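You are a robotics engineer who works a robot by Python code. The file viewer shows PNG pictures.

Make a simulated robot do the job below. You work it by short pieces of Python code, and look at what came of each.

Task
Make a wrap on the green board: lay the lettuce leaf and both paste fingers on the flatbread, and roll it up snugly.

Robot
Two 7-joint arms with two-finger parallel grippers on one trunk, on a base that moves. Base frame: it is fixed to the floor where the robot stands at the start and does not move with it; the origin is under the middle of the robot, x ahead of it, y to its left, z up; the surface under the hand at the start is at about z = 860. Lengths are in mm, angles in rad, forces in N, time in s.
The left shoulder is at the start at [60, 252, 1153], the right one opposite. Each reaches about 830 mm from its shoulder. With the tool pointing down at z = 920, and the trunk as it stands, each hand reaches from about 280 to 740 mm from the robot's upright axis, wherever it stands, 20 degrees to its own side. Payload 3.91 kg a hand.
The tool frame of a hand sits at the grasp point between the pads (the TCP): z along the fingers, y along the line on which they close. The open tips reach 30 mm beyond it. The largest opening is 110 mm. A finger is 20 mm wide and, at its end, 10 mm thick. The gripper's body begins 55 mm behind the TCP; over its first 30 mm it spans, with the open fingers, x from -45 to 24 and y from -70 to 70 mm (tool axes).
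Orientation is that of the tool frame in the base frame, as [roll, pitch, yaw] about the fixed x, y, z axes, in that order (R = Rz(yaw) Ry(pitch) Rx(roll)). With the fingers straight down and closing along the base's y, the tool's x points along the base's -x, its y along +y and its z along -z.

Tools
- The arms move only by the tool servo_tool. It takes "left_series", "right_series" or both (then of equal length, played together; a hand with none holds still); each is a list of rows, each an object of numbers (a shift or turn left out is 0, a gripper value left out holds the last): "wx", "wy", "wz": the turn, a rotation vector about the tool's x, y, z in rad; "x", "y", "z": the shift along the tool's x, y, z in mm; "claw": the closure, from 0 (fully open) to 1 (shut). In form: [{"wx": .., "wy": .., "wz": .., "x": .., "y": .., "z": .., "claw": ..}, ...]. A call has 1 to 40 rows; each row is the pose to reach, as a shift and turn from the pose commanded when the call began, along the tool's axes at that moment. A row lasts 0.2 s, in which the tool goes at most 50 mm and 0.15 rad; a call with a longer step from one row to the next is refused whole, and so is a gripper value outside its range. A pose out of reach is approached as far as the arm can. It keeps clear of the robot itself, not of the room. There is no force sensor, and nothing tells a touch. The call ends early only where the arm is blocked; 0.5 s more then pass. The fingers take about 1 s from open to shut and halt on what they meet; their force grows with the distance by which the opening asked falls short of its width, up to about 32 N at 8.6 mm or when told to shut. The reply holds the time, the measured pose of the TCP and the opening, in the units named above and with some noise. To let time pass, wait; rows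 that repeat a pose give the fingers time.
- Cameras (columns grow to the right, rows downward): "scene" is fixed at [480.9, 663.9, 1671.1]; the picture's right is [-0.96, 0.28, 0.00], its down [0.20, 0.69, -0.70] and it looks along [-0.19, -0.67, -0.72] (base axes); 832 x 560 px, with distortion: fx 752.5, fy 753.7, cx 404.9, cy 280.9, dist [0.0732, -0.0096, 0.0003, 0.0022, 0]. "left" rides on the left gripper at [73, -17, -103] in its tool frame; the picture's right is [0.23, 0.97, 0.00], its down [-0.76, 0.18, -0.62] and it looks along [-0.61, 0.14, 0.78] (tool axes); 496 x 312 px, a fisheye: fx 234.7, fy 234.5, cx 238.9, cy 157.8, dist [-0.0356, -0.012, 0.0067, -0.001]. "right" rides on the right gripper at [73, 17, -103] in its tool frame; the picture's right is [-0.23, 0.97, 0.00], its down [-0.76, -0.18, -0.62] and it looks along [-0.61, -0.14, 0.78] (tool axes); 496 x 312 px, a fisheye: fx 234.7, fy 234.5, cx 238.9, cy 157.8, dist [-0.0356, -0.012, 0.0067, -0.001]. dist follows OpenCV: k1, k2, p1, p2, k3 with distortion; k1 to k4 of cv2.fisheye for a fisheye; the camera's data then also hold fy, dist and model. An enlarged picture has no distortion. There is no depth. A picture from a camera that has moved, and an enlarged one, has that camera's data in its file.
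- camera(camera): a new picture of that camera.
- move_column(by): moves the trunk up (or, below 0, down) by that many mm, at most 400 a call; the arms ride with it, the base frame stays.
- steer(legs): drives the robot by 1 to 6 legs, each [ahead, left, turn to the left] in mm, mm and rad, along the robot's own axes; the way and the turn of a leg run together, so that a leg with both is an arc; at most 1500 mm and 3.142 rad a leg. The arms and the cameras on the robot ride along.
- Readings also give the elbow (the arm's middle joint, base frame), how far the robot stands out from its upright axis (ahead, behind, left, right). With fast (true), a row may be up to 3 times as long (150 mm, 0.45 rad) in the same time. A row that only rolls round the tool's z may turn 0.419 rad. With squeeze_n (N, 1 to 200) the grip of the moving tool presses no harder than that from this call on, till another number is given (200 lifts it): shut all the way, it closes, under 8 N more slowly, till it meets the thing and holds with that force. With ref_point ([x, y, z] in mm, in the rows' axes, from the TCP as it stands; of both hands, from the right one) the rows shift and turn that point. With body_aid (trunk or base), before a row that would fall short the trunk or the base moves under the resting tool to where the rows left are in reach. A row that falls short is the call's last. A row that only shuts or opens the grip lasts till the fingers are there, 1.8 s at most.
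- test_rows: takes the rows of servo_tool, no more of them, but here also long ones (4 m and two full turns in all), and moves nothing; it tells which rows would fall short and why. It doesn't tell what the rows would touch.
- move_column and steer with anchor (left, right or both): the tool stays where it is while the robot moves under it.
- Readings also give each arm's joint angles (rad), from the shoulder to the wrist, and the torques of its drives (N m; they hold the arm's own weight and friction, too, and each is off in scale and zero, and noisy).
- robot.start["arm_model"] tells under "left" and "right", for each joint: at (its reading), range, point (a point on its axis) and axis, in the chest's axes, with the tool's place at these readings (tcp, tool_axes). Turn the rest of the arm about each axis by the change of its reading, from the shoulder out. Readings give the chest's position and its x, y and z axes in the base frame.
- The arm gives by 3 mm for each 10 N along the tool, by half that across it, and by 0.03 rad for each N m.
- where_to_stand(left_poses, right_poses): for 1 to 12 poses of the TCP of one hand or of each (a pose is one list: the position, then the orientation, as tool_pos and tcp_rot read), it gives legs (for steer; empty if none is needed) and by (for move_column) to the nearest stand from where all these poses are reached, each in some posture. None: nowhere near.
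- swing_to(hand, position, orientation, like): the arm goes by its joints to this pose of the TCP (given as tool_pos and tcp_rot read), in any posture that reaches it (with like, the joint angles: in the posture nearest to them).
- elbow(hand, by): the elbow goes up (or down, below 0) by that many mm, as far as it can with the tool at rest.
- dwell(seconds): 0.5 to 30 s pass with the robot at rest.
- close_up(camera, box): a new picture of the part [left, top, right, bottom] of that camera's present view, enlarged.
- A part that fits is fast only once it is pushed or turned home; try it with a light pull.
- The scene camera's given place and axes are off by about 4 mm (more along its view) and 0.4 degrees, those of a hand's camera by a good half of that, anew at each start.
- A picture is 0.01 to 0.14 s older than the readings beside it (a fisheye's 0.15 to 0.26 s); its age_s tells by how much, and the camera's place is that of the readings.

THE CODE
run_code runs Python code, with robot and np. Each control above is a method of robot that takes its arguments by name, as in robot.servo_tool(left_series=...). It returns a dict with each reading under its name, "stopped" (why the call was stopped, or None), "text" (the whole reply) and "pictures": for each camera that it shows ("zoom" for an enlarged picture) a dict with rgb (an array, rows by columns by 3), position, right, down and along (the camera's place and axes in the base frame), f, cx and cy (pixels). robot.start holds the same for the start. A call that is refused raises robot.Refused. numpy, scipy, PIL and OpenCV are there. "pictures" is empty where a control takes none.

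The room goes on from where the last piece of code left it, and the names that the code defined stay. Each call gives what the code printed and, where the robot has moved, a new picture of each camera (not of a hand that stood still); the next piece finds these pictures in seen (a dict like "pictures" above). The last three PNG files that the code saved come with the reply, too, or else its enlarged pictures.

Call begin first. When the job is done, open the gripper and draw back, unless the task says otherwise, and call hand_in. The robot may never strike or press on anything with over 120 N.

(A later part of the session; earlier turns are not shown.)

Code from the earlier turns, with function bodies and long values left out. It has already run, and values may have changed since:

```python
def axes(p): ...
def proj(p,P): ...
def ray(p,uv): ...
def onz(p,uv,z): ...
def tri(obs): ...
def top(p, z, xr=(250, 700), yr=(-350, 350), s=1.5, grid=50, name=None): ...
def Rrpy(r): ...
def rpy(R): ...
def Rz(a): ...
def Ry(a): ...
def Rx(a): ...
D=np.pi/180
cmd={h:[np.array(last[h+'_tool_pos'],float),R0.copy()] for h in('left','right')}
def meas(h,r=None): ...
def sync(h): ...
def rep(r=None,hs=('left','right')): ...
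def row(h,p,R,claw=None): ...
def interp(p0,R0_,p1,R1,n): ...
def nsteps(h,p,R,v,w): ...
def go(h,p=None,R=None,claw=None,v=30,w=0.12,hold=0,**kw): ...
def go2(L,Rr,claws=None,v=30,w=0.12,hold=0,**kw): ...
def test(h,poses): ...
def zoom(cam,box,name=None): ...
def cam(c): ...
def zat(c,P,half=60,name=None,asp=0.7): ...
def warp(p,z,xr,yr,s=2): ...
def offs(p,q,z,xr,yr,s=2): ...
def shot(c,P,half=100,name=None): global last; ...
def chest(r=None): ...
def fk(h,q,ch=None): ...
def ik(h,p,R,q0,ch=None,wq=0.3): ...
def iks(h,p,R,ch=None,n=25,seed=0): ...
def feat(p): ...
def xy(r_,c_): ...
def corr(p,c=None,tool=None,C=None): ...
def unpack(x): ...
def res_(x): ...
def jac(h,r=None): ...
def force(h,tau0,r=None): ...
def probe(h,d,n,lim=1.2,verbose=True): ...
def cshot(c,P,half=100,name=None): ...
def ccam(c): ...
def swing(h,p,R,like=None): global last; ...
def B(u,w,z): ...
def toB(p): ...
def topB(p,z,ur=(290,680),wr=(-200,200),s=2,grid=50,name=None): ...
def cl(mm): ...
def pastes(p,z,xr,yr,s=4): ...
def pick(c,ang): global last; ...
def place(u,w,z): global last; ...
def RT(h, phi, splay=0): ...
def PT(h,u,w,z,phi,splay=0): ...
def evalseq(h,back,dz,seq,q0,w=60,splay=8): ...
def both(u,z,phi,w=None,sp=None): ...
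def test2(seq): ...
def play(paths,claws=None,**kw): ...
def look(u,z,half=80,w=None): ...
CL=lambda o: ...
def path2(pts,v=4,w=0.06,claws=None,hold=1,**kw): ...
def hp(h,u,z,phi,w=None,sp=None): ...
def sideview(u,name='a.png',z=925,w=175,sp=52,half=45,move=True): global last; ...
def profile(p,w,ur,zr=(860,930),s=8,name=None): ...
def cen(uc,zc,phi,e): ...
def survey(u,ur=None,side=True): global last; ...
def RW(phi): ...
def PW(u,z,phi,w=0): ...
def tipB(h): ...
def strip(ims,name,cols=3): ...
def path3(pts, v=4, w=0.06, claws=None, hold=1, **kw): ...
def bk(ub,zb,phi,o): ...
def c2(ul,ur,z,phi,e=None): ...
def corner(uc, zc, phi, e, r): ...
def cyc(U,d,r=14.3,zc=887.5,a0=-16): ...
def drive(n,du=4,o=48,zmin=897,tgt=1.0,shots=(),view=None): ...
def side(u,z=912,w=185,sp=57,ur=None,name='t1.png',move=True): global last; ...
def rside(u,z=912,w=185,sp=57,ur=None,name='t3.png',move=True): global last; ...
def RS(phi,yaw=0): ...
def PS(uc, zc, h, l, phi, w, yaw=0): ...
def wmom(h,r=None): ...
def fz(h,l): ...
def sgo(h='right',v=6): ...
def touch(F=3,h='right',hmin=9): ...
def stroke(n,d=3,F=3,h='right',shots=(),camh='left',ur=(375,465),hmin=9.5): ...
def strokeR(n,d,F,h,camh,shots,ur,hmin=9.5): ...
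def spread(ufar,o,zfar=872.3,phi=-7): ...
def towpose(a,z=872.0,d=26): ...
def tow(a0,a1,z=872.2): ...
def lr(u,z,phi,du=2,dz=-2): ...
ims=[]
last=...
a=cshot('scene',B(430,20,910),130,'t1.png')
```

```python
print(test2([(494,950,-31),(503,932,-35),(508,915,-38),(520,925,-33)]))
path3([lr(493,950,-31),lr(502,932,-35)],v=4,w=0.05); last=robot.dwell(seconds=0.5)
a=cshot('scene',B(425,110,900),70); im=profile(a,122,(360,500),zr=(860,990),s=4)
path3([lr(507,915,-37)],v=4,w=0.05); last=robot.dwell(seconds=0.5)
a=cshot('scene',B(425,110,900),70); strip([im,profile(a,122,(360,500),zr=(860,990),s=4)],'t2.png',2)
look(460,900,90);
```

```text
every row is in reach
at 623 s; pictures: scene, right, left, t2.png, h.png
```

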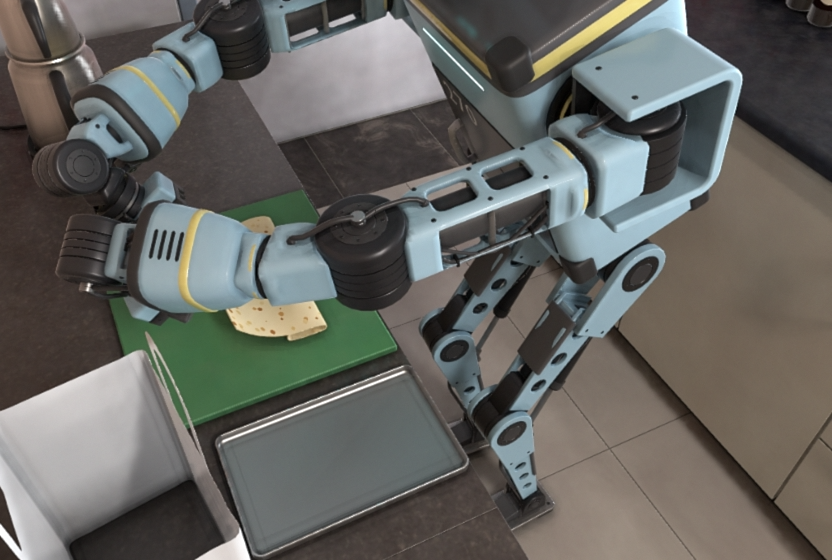

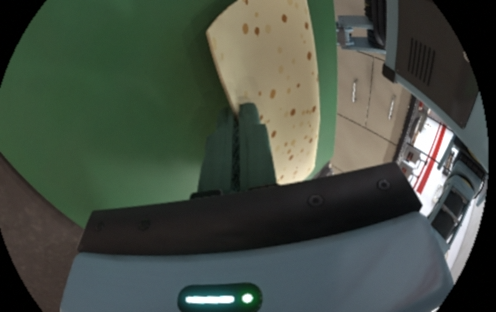

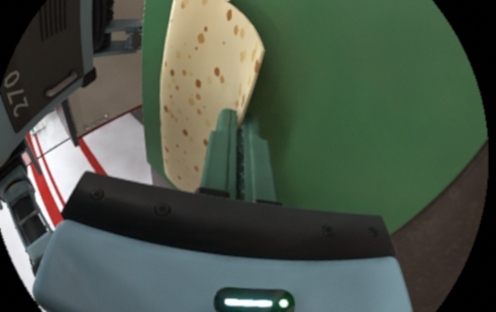

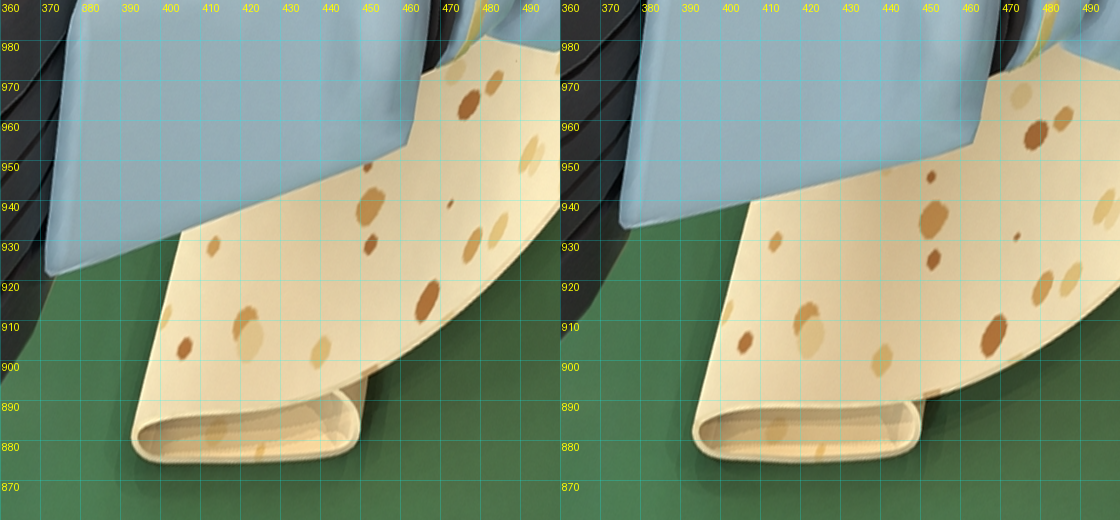

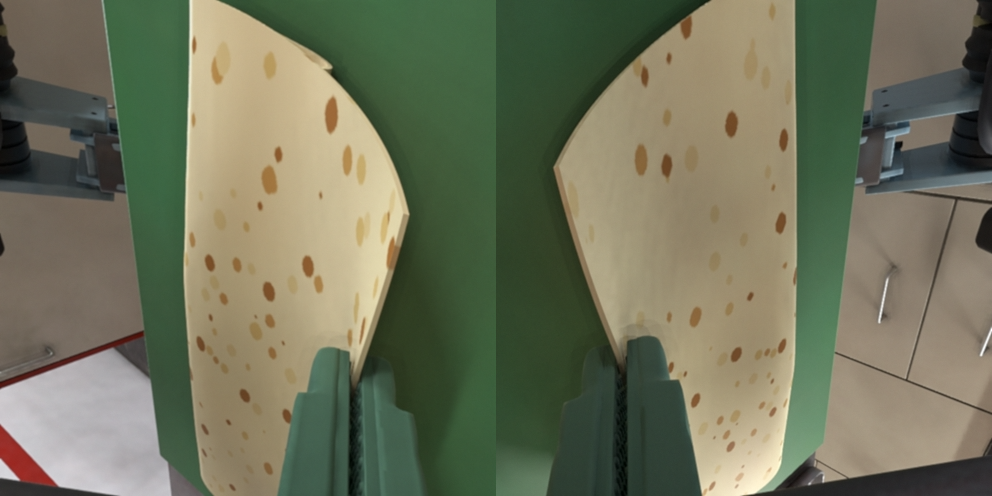

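```python
go2(tuple(cmd['left']),tuple(cmd['right']),claws={'left':cl(26),'right':cl(26)},hold=3,squeeze_n=200)
path2([(518,921,-30),(532,930,-18),(535,945,-5),(500,975,0)],v=5,w=0.06)
WG=48;SP=5
def ends(u,name='t1.png',move=True):
    global last
    if move:
        go2(hp('left',u,975,0,150,20),hp('right',u,975,0,150,20),claws={'left':0,'right':0},v=20,w=0.1,squeeze_n=200)
        go2(hp('left',u,945,0,185,45),hp('right',u,945,0,185,45),v=20,w=0.1)
        go2(hp('left',u+12,912,0,185,57),hp('right',u+12,912,0,185,57),v=12,w=0.08,hold=1)
        last=robot.dwell(seconds=0.5)
    strip([side(u,move=False,name=None),rside(u,move=False,name=None)],name,1)
def unends(u):
    go2(hp('left',u+12,965,0,160,25),hp('right',u+12,965,0,160,25),v=20,w=0.1)
ends(420)
a=cshot('scene',B(440,0,880),170,'t3.png')
topB(a,885,ur=(320,580),wr=(-200,200),s=2,name='t2.png');
```

```text
at 634 s; pictures: scene, right, left, t1.png, t3.png, t2.png
```

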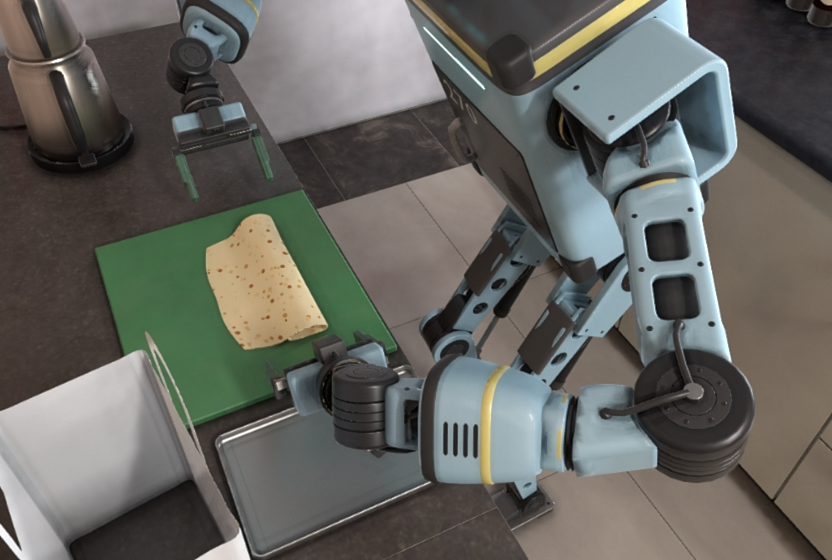

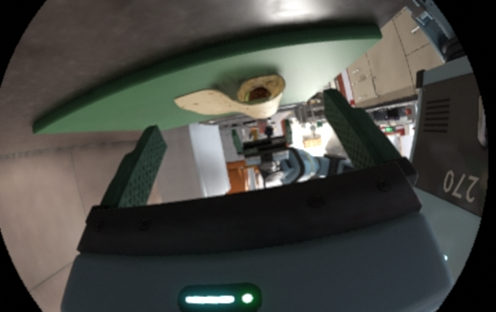

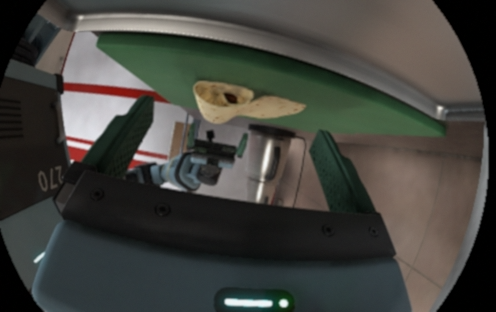

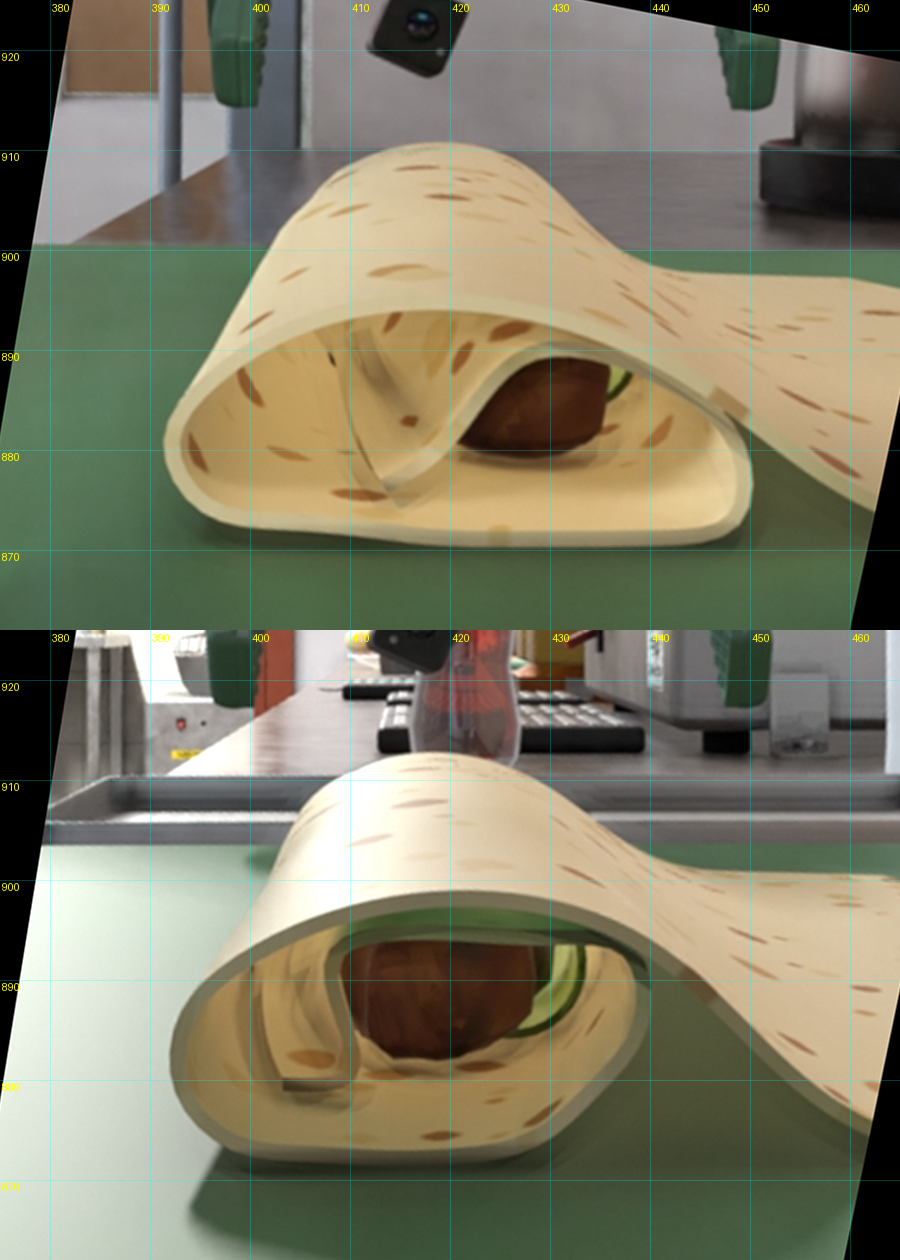

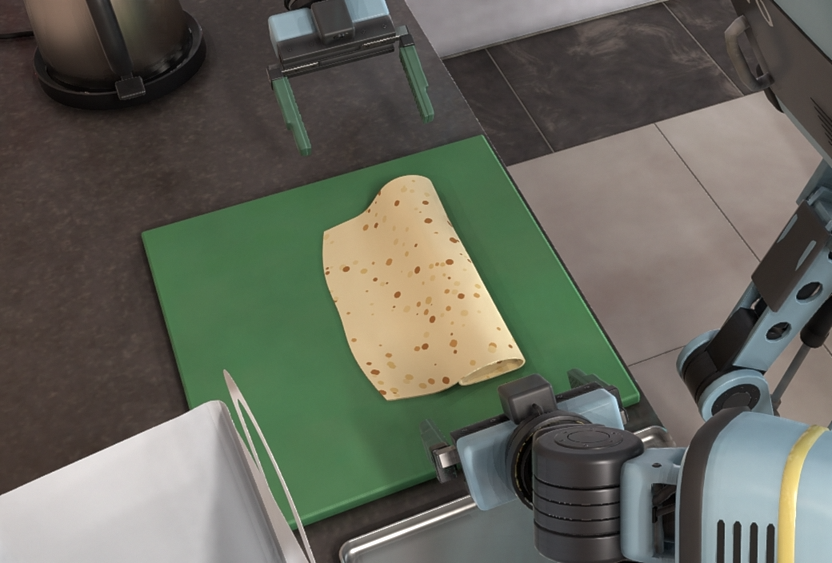

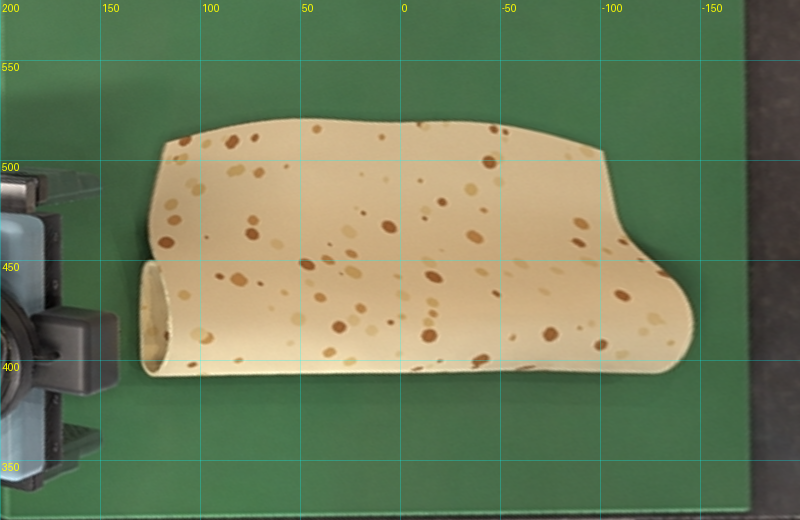

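```python
def t2p(n,f):
    n=np.array(n,float);f=np.array(f,float);c=(n+f)/2;d=f-n
    return (c[0],c[1],np.degrees(np.arctan2(d[1],d[0]))),float(np.hypot(*d))
def step2(Ln,Lf,Rn,Rf):
    a,oa=t2p(Ln,Lf);b,ob=t2p(Rn,Rf); return (a,b,(oa,ob))
unends(420)
s=step2((386,876.5),(449,888),(386,876.5),(445,888)); print(s)
up=lambda s,dz:((s[0][0],s[0][1]+dz,s[0][2]),(s[1][0],s[1][1]+dz,s[1][2]))
go2(hp('left',*up(s,55)[0]),hp('right',*up(s,55)[1]),claws={'left':cl(s[2][0]),'right':cl(s[2][1])},v=20,w=0.1,hold=2)
path3([up(s,15)],v=10); path3([s[:2]],v=3)
last=robot.dwell(seconds=0.5)
print(tipB('left'),tipB('right'),last['left_opening'],last['right_opening'])
look(417,885,65)
a=cshot('scene',B(425,110,890),60,'t1.png')
```

```text
((np.float64(417.5), np.float64(882.25), np.float64(10.344857481475202)), (np.float64(415.5), np.float64(882.25), np.float64(11.029531223980479)), (64.04100249059192, 60.11031525453847))
[415.91277358  47.1173578  881.583524  ] [414.88381182 -48.29381206 881.54144982] 64.5 60.0
at 641 s; pictures: scene, right, left, h.png, t1.png
```

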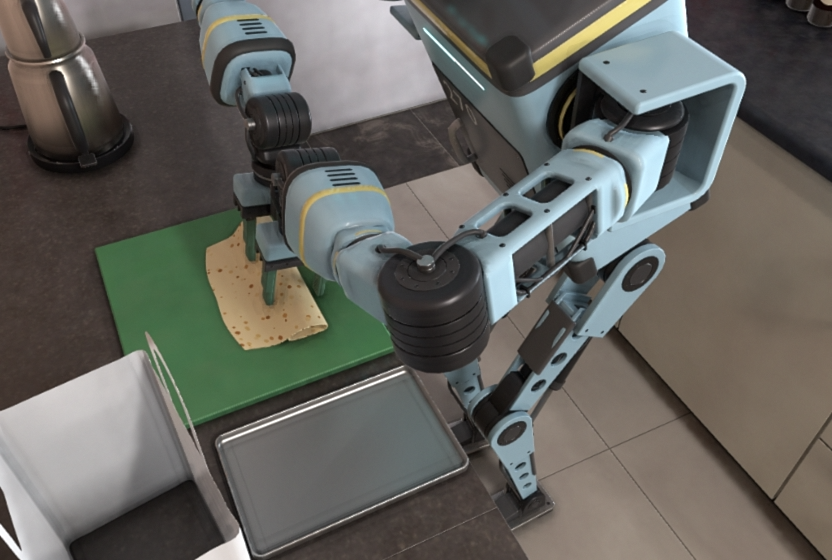

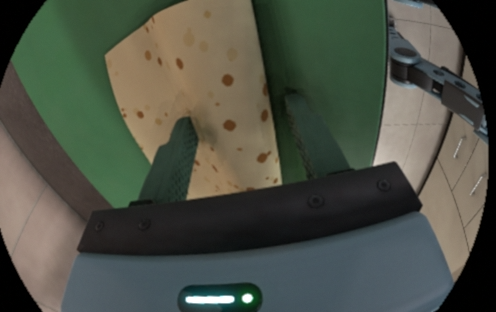

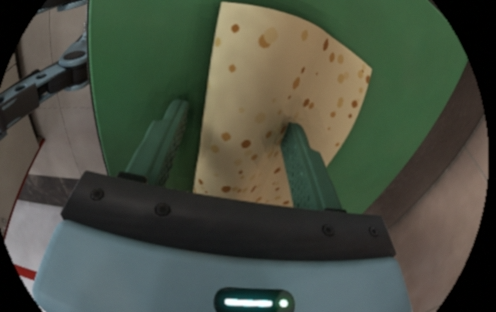

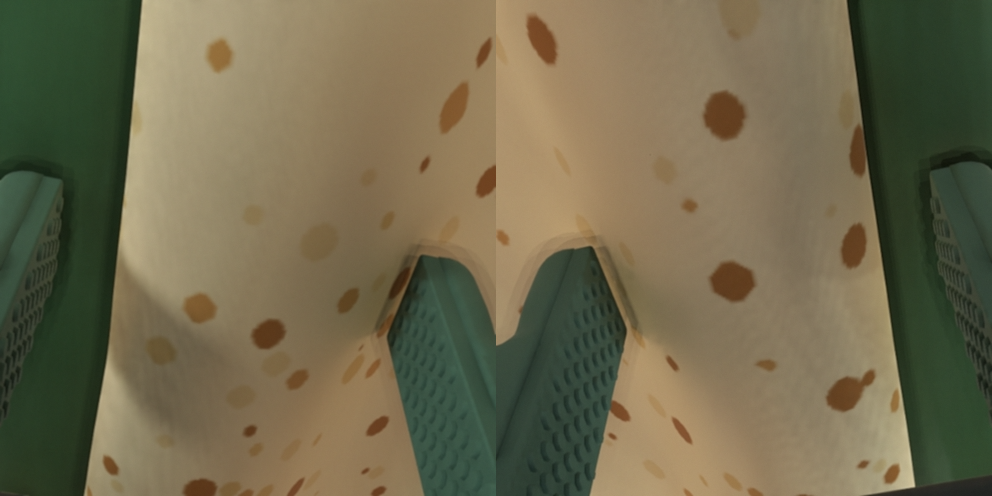

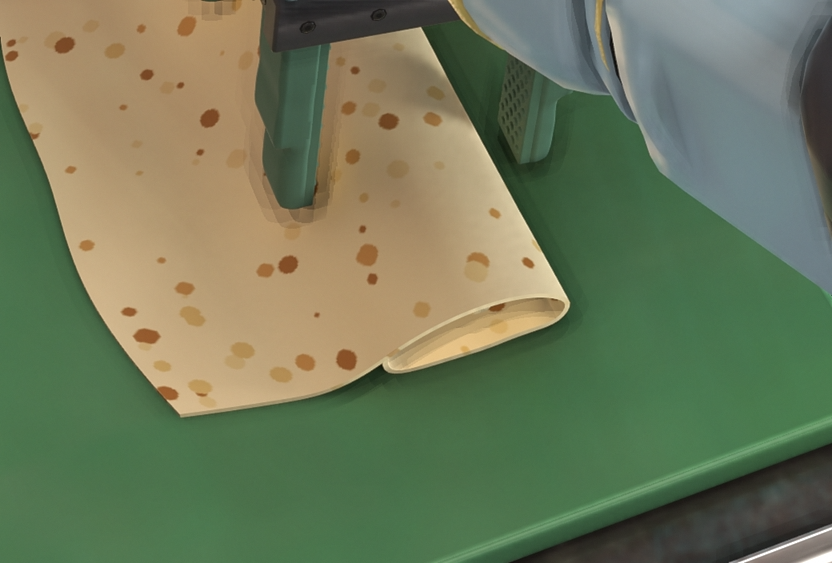

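```python
path3([step2((394,876.5),(449,887.5),(394,876.5),(445,887.5))],v=2,squeeze_n=4)
path3([step2((399.5,882),(447,883.5),(398.5,882),(443,883.5))],v=2,w=0.08,squeeze_n=4)
last=robot.dwell(seconds=0.5)
print(tipB('left'),tipB('right'),last['left_opening'],last['right_opening'])
i1=cshot('scene',B(425,110,890),50)['rgb']
path3([step2((404.5,888),(444,880),(403,888),(441,880))],v=2,w=0.08,squeeze_n=4)
last=robot.dwell(seconds=0.5)
print(tipB('left'),tipB('right'),last['left_opening'],last['right_opening'])
look(420,885,65)
i2=cshot('scene',B(425,110,890),50)['rgb']; strip([i1,i2],'t1.png',1)
```

```text
[422.04561624  46.57399708 882.83929335] [421.09991235 -47.79626614 884.13929335] 50.8 44.2
[425.11264811  47.81094081 883.00279536] [422.08500669 -47.15487818 884.24644809] 40.2 39.0
at 646 s; pictures: scene, right, left, h.png, t1.png
```

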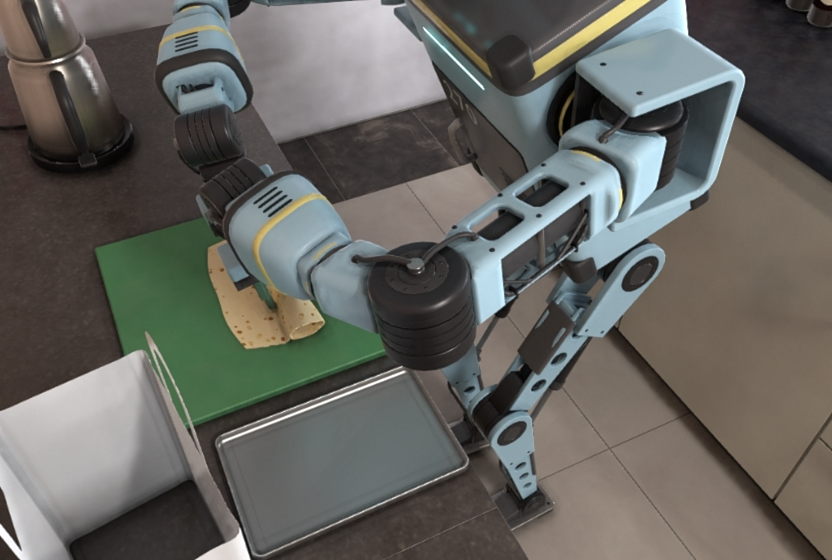

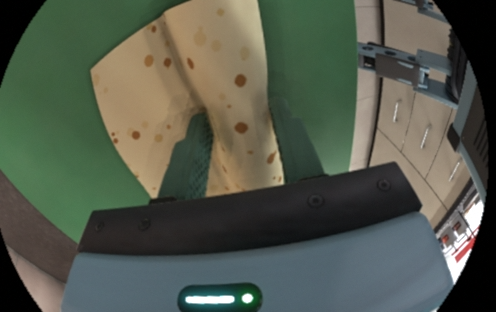

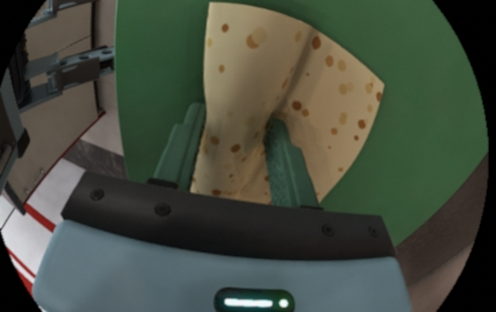

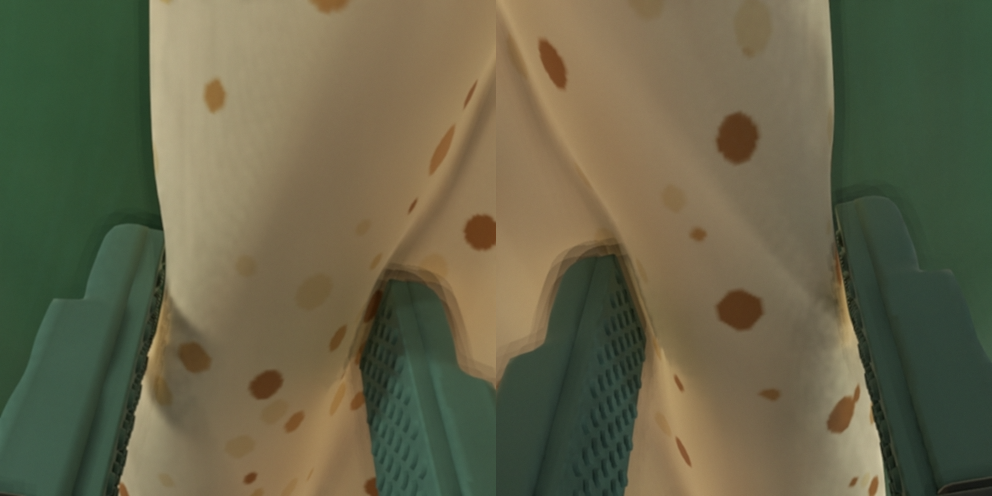

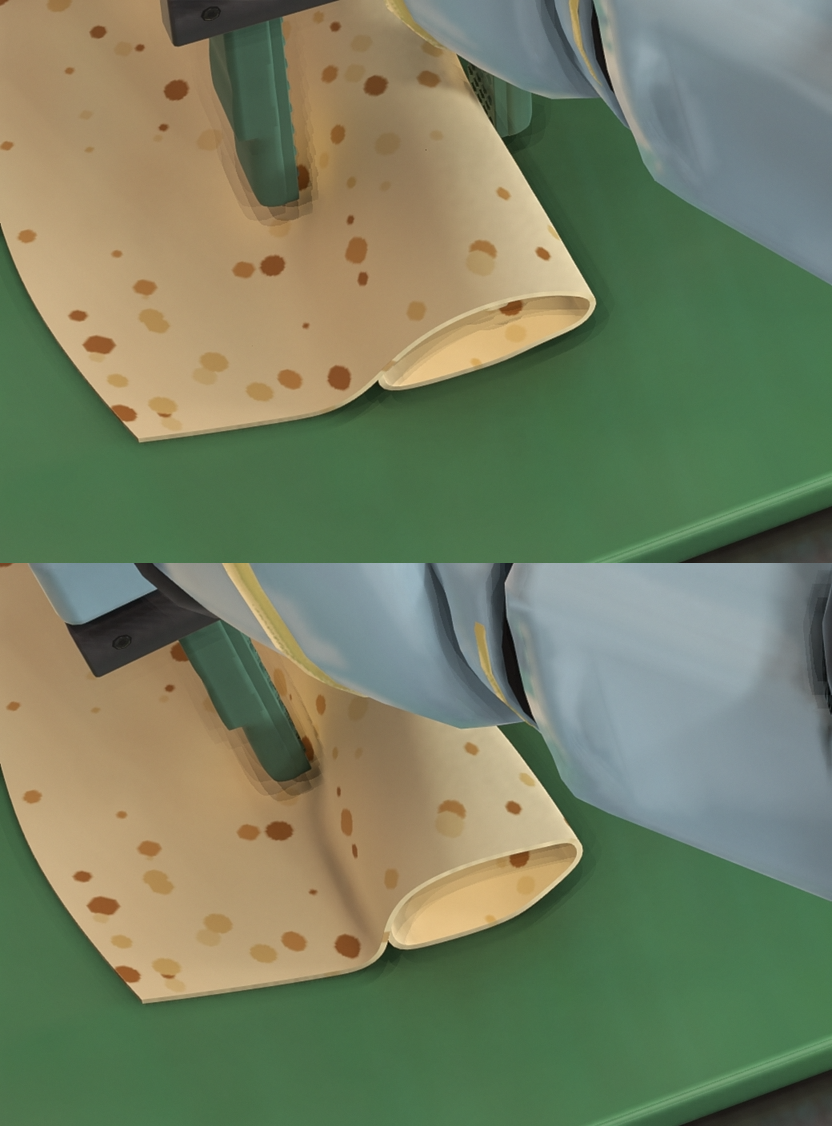

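```python
path3([step2((405,888.5),(452,880.5),(403.5,888.5),(449,880.5)),step2((406,890),(462,882),(404.5,890),(459,882))],v=2,w=0.08,squeeze_n=4)
last=robot.dwell(seconds=0.5)
print(tipB('left'),tipB('right'),last['left_opening'],last['right_opening'])
look(425,885,70)
a=cshot('scene',B(425,110,890),50,'t1.png')
profile(a,122,(370,530),zr=(860,930),s=6,name='t2.png');
```

```text
[434.2419194   46.53700311 885.90851775] [431.46905522 -47.34973685 885.44360683] 56.3 55.4
at 648 s; pictures: scene, right, left, h.png, t1.png, t2.png
```

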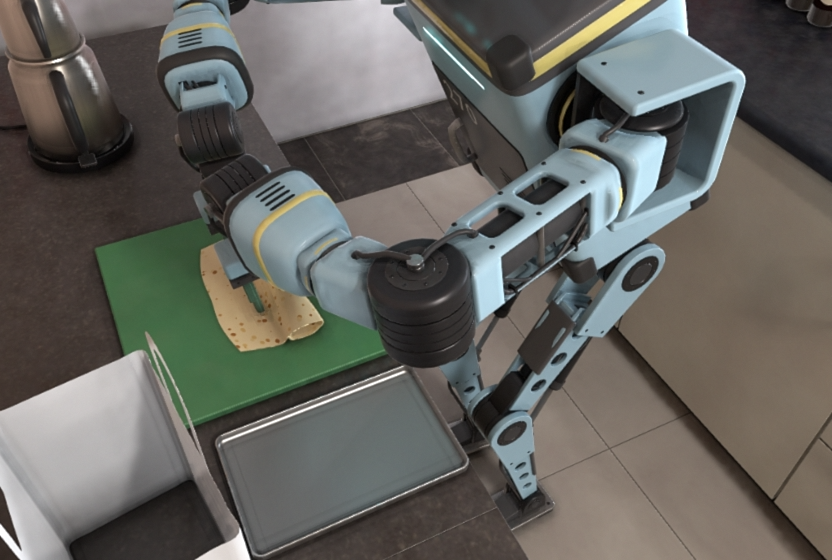

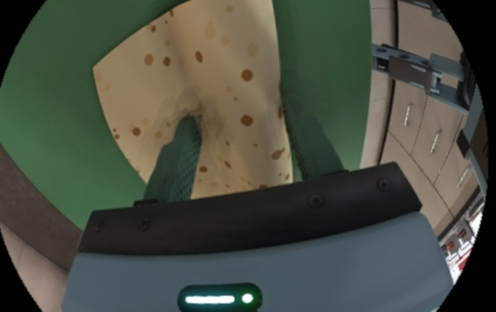

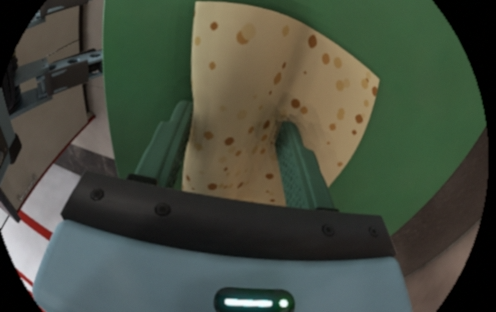

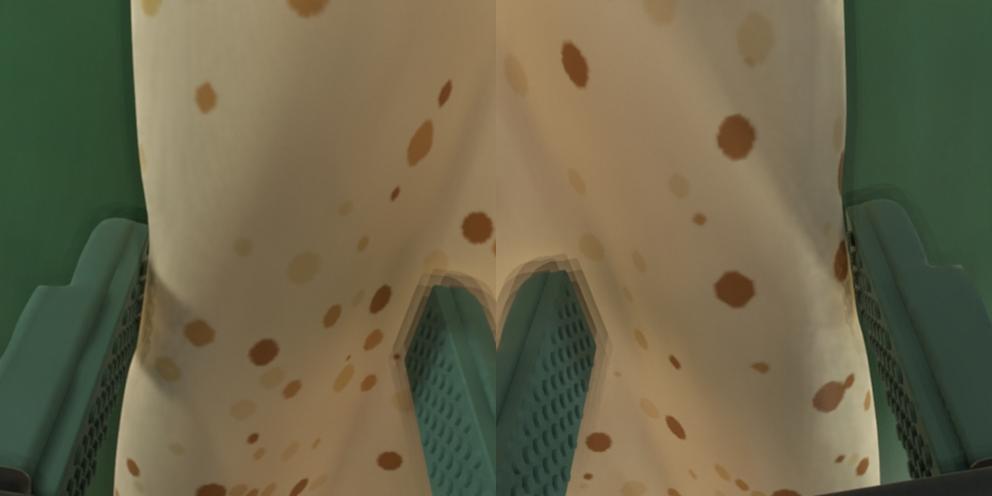

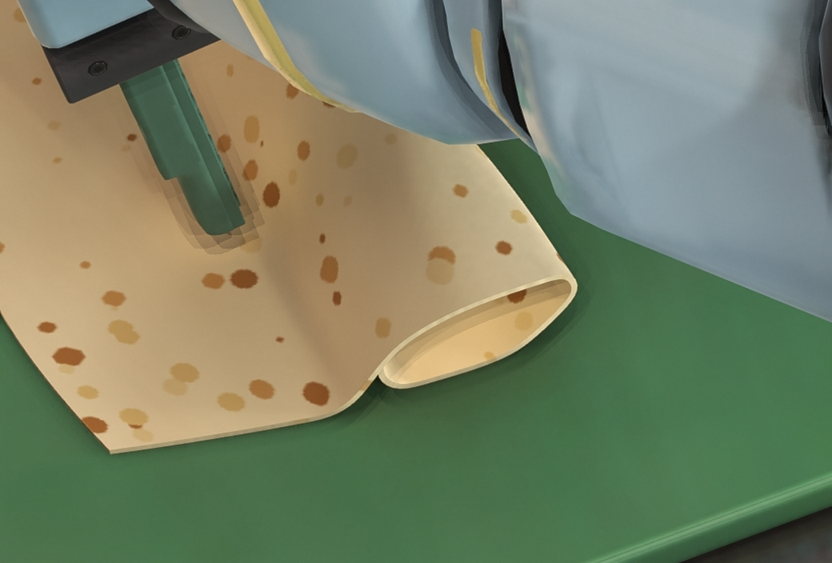

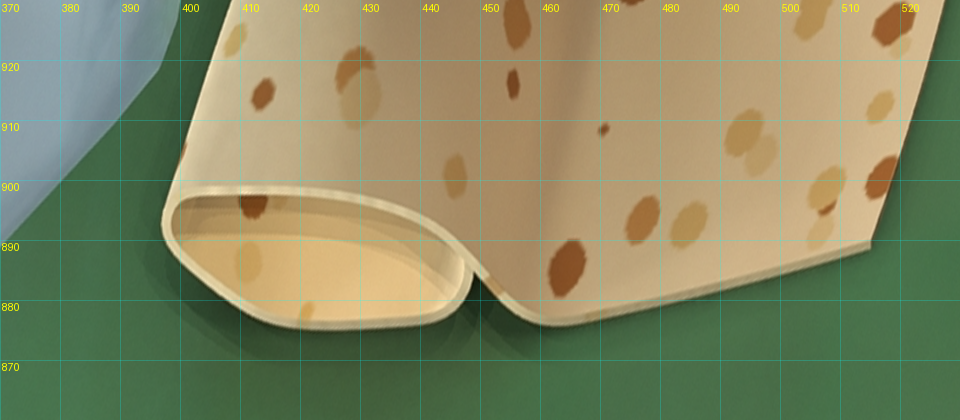

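```python
path3([step2((399,890),(460,893),(398,890),(457,893)),step2((397,877),(452,892),(396,877),(449,892))],v=2.5,w=0.08,squeeze_n=6)
path3([step2((401,877),(449,884),(400,877),(446,884)),step2((404.5,877.5),(446,877.5),(403,877.5),(443.5,877.5))],v=1.5,w=0.06,squeeze_n=6)
go2(tuple(cmd['left']),tuple(cmd['right']),claws={'left':1,'right':1},hold=5,squeeze_n=6)
print(tipB('left'),tipB('right'),last['left_opening'],last['right_opening'])
look(425,885,70)
a=cshot('scene',B(425,110,890),50,'t1.png')
profile(a,122,(370,530),zr=(860,930),s=6,name='t2.png');
```

```text
[425.63891995  48.14093647 879.30331361] [424.46712554 -47.15419854 878.41609031] 31.9 33.3
at 656 s; pictures: scene, right, left, h.png, t1.png, t2.png
```

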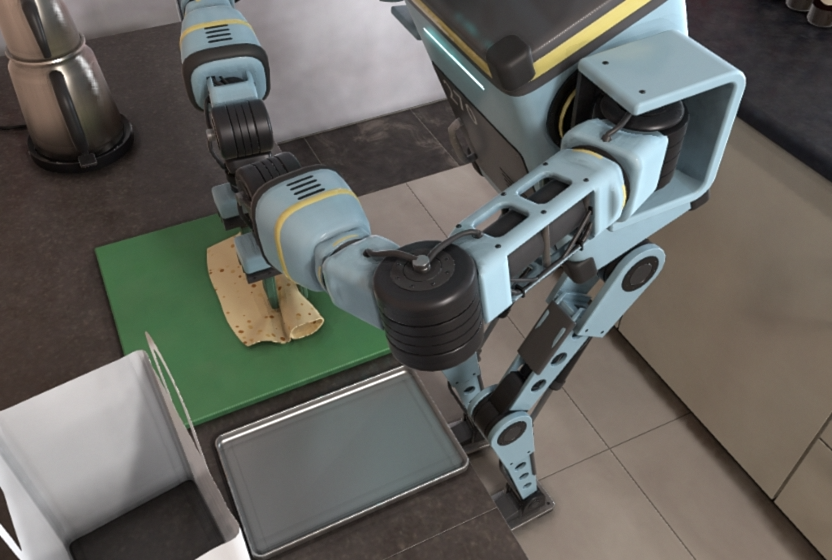

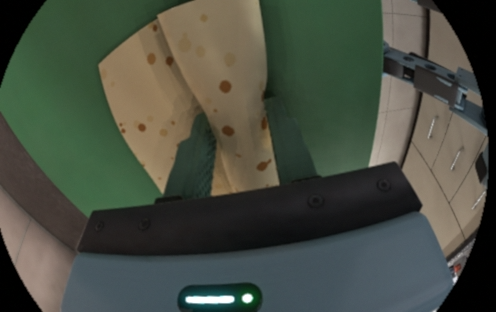

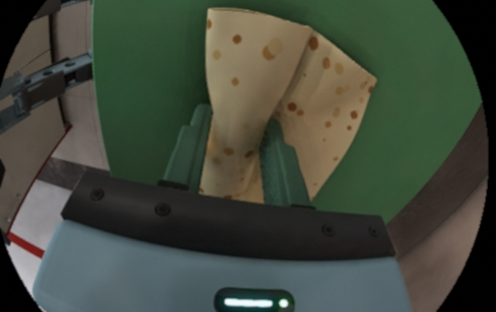

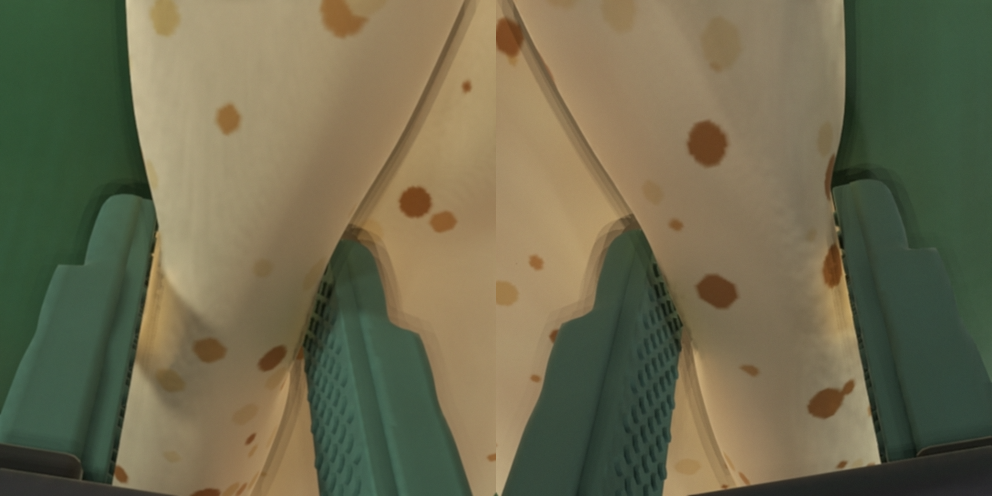

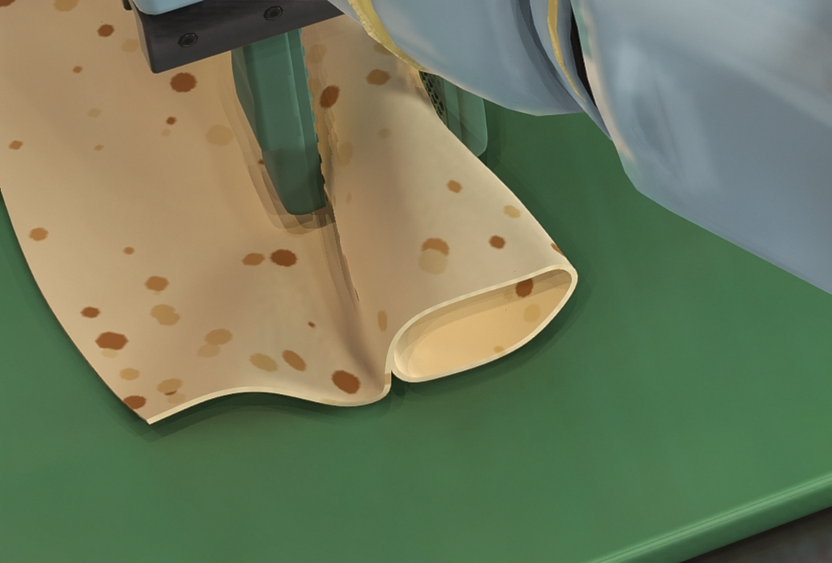

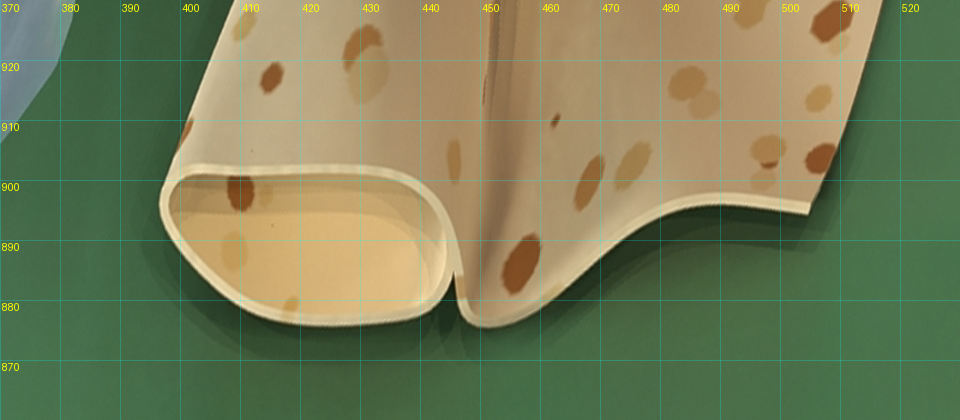

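```python
UL,UR=425.3,423.3
def pose2(du,z,phi): return ((UL+du+6.5*np.sin(phi*D),z-6.5*np.cos(phi*D),phi),(UR+du+6.5*np.sin(phi*D),z-6.5*np.cos(phi*D),phi))
path3([pose2(0,896,0)],v=2)
last=robot.dwell(seconds=0.5)
print(last['left_opening'],last['right_opening'])
a=cshot('scene',B(435,110,900),65); i1=profile(a,122,(370,530),zr=(860,960),s=5)
ok=min(last['left_opening'],last['right_opening'])>29
if ok:
    path3([pose2(0,925,-4)],v=4)
    last=robot.dwell(seconds=0.5)
    print(last['left_opening'],last['right_opening'])
    a=cshot('scene',B(435,110,910),65,'t1.png'); i2=profile(a,122,(370,530),zr=(860,960),s=5)
    strip([i1,i2],'t2.png',1)
look(425,915,80);
```

```text
31.8 33.2
31.8 33.3
at 661 s; pictures: scene, right, left, t1.png, t2.png, h.png
```

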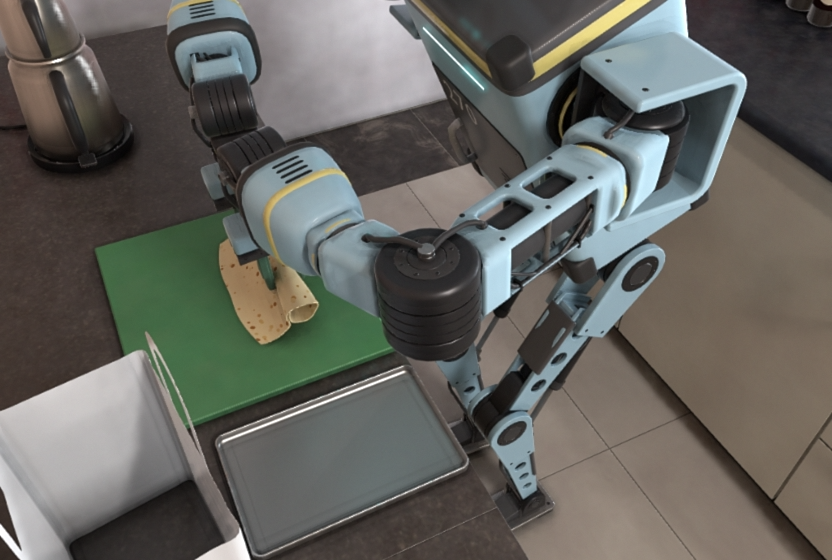

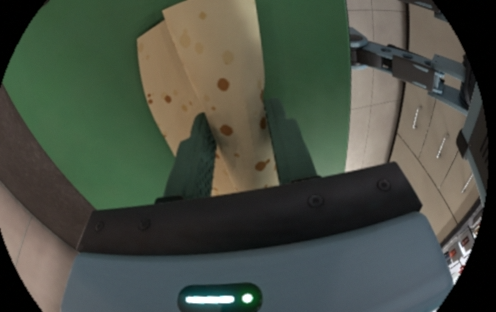

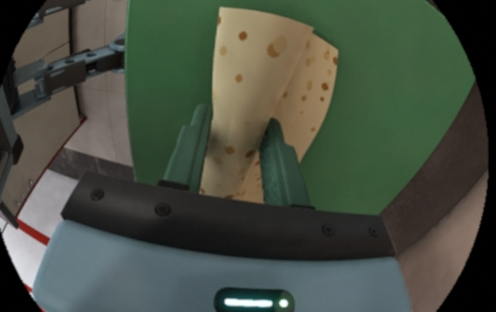

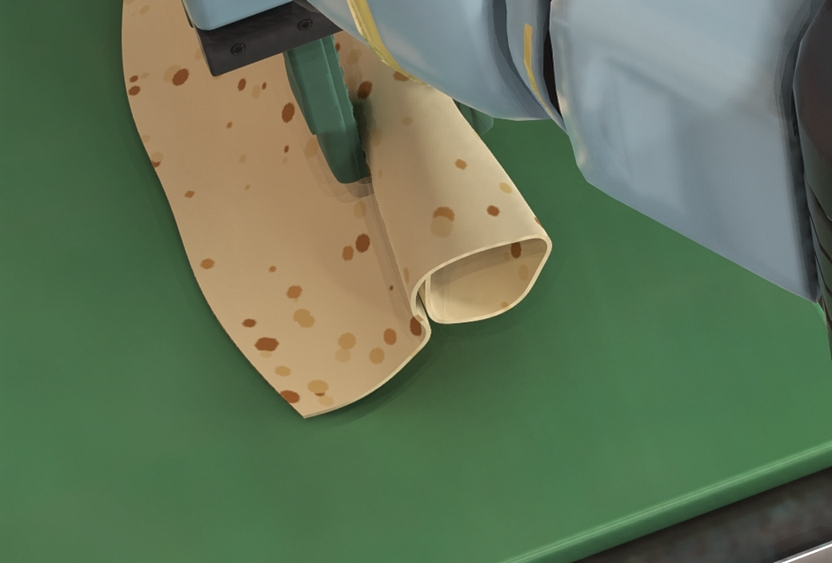

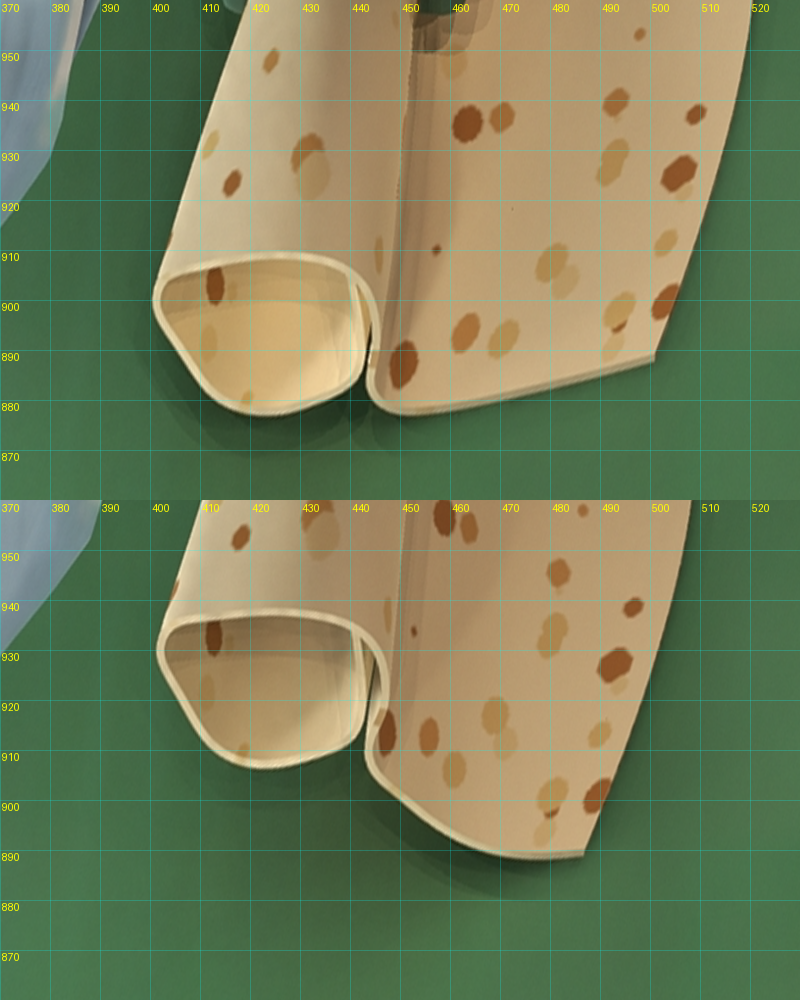

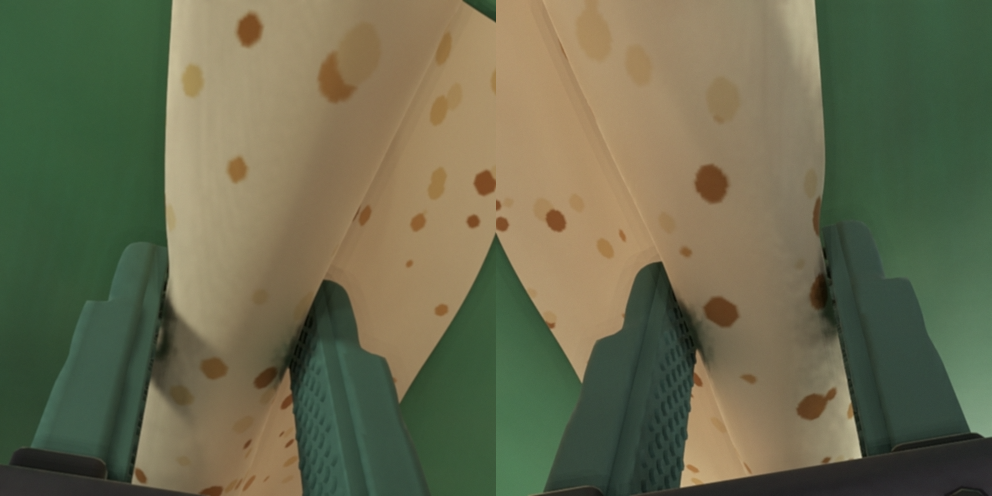

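```python
print(test2([p[0] for p in (pose2(-10,960,-15),pose2(-25,962,-40),pose2(0,930,-40),pose2(30,905,-30),pose2(45,890,-5))]))
path3([pose2(-8,960,-12),pose2(-22,964,-38)],v=4,w=0.05)
last=robot.dwell(seconds=1.0)
print(last['left_opening'],last['right_opening'])
a=cshot('scene',B(405,100,930),80,'t1.png'); profile(a,115,(340,500),zr=(860,1000),s=5,name='t2.png')
look(400,930,90);
```

```text
every row is in reach
31.0 33.0
at 666 s; pictures: scene, right, left, t1.png, t2.png, h.png
```

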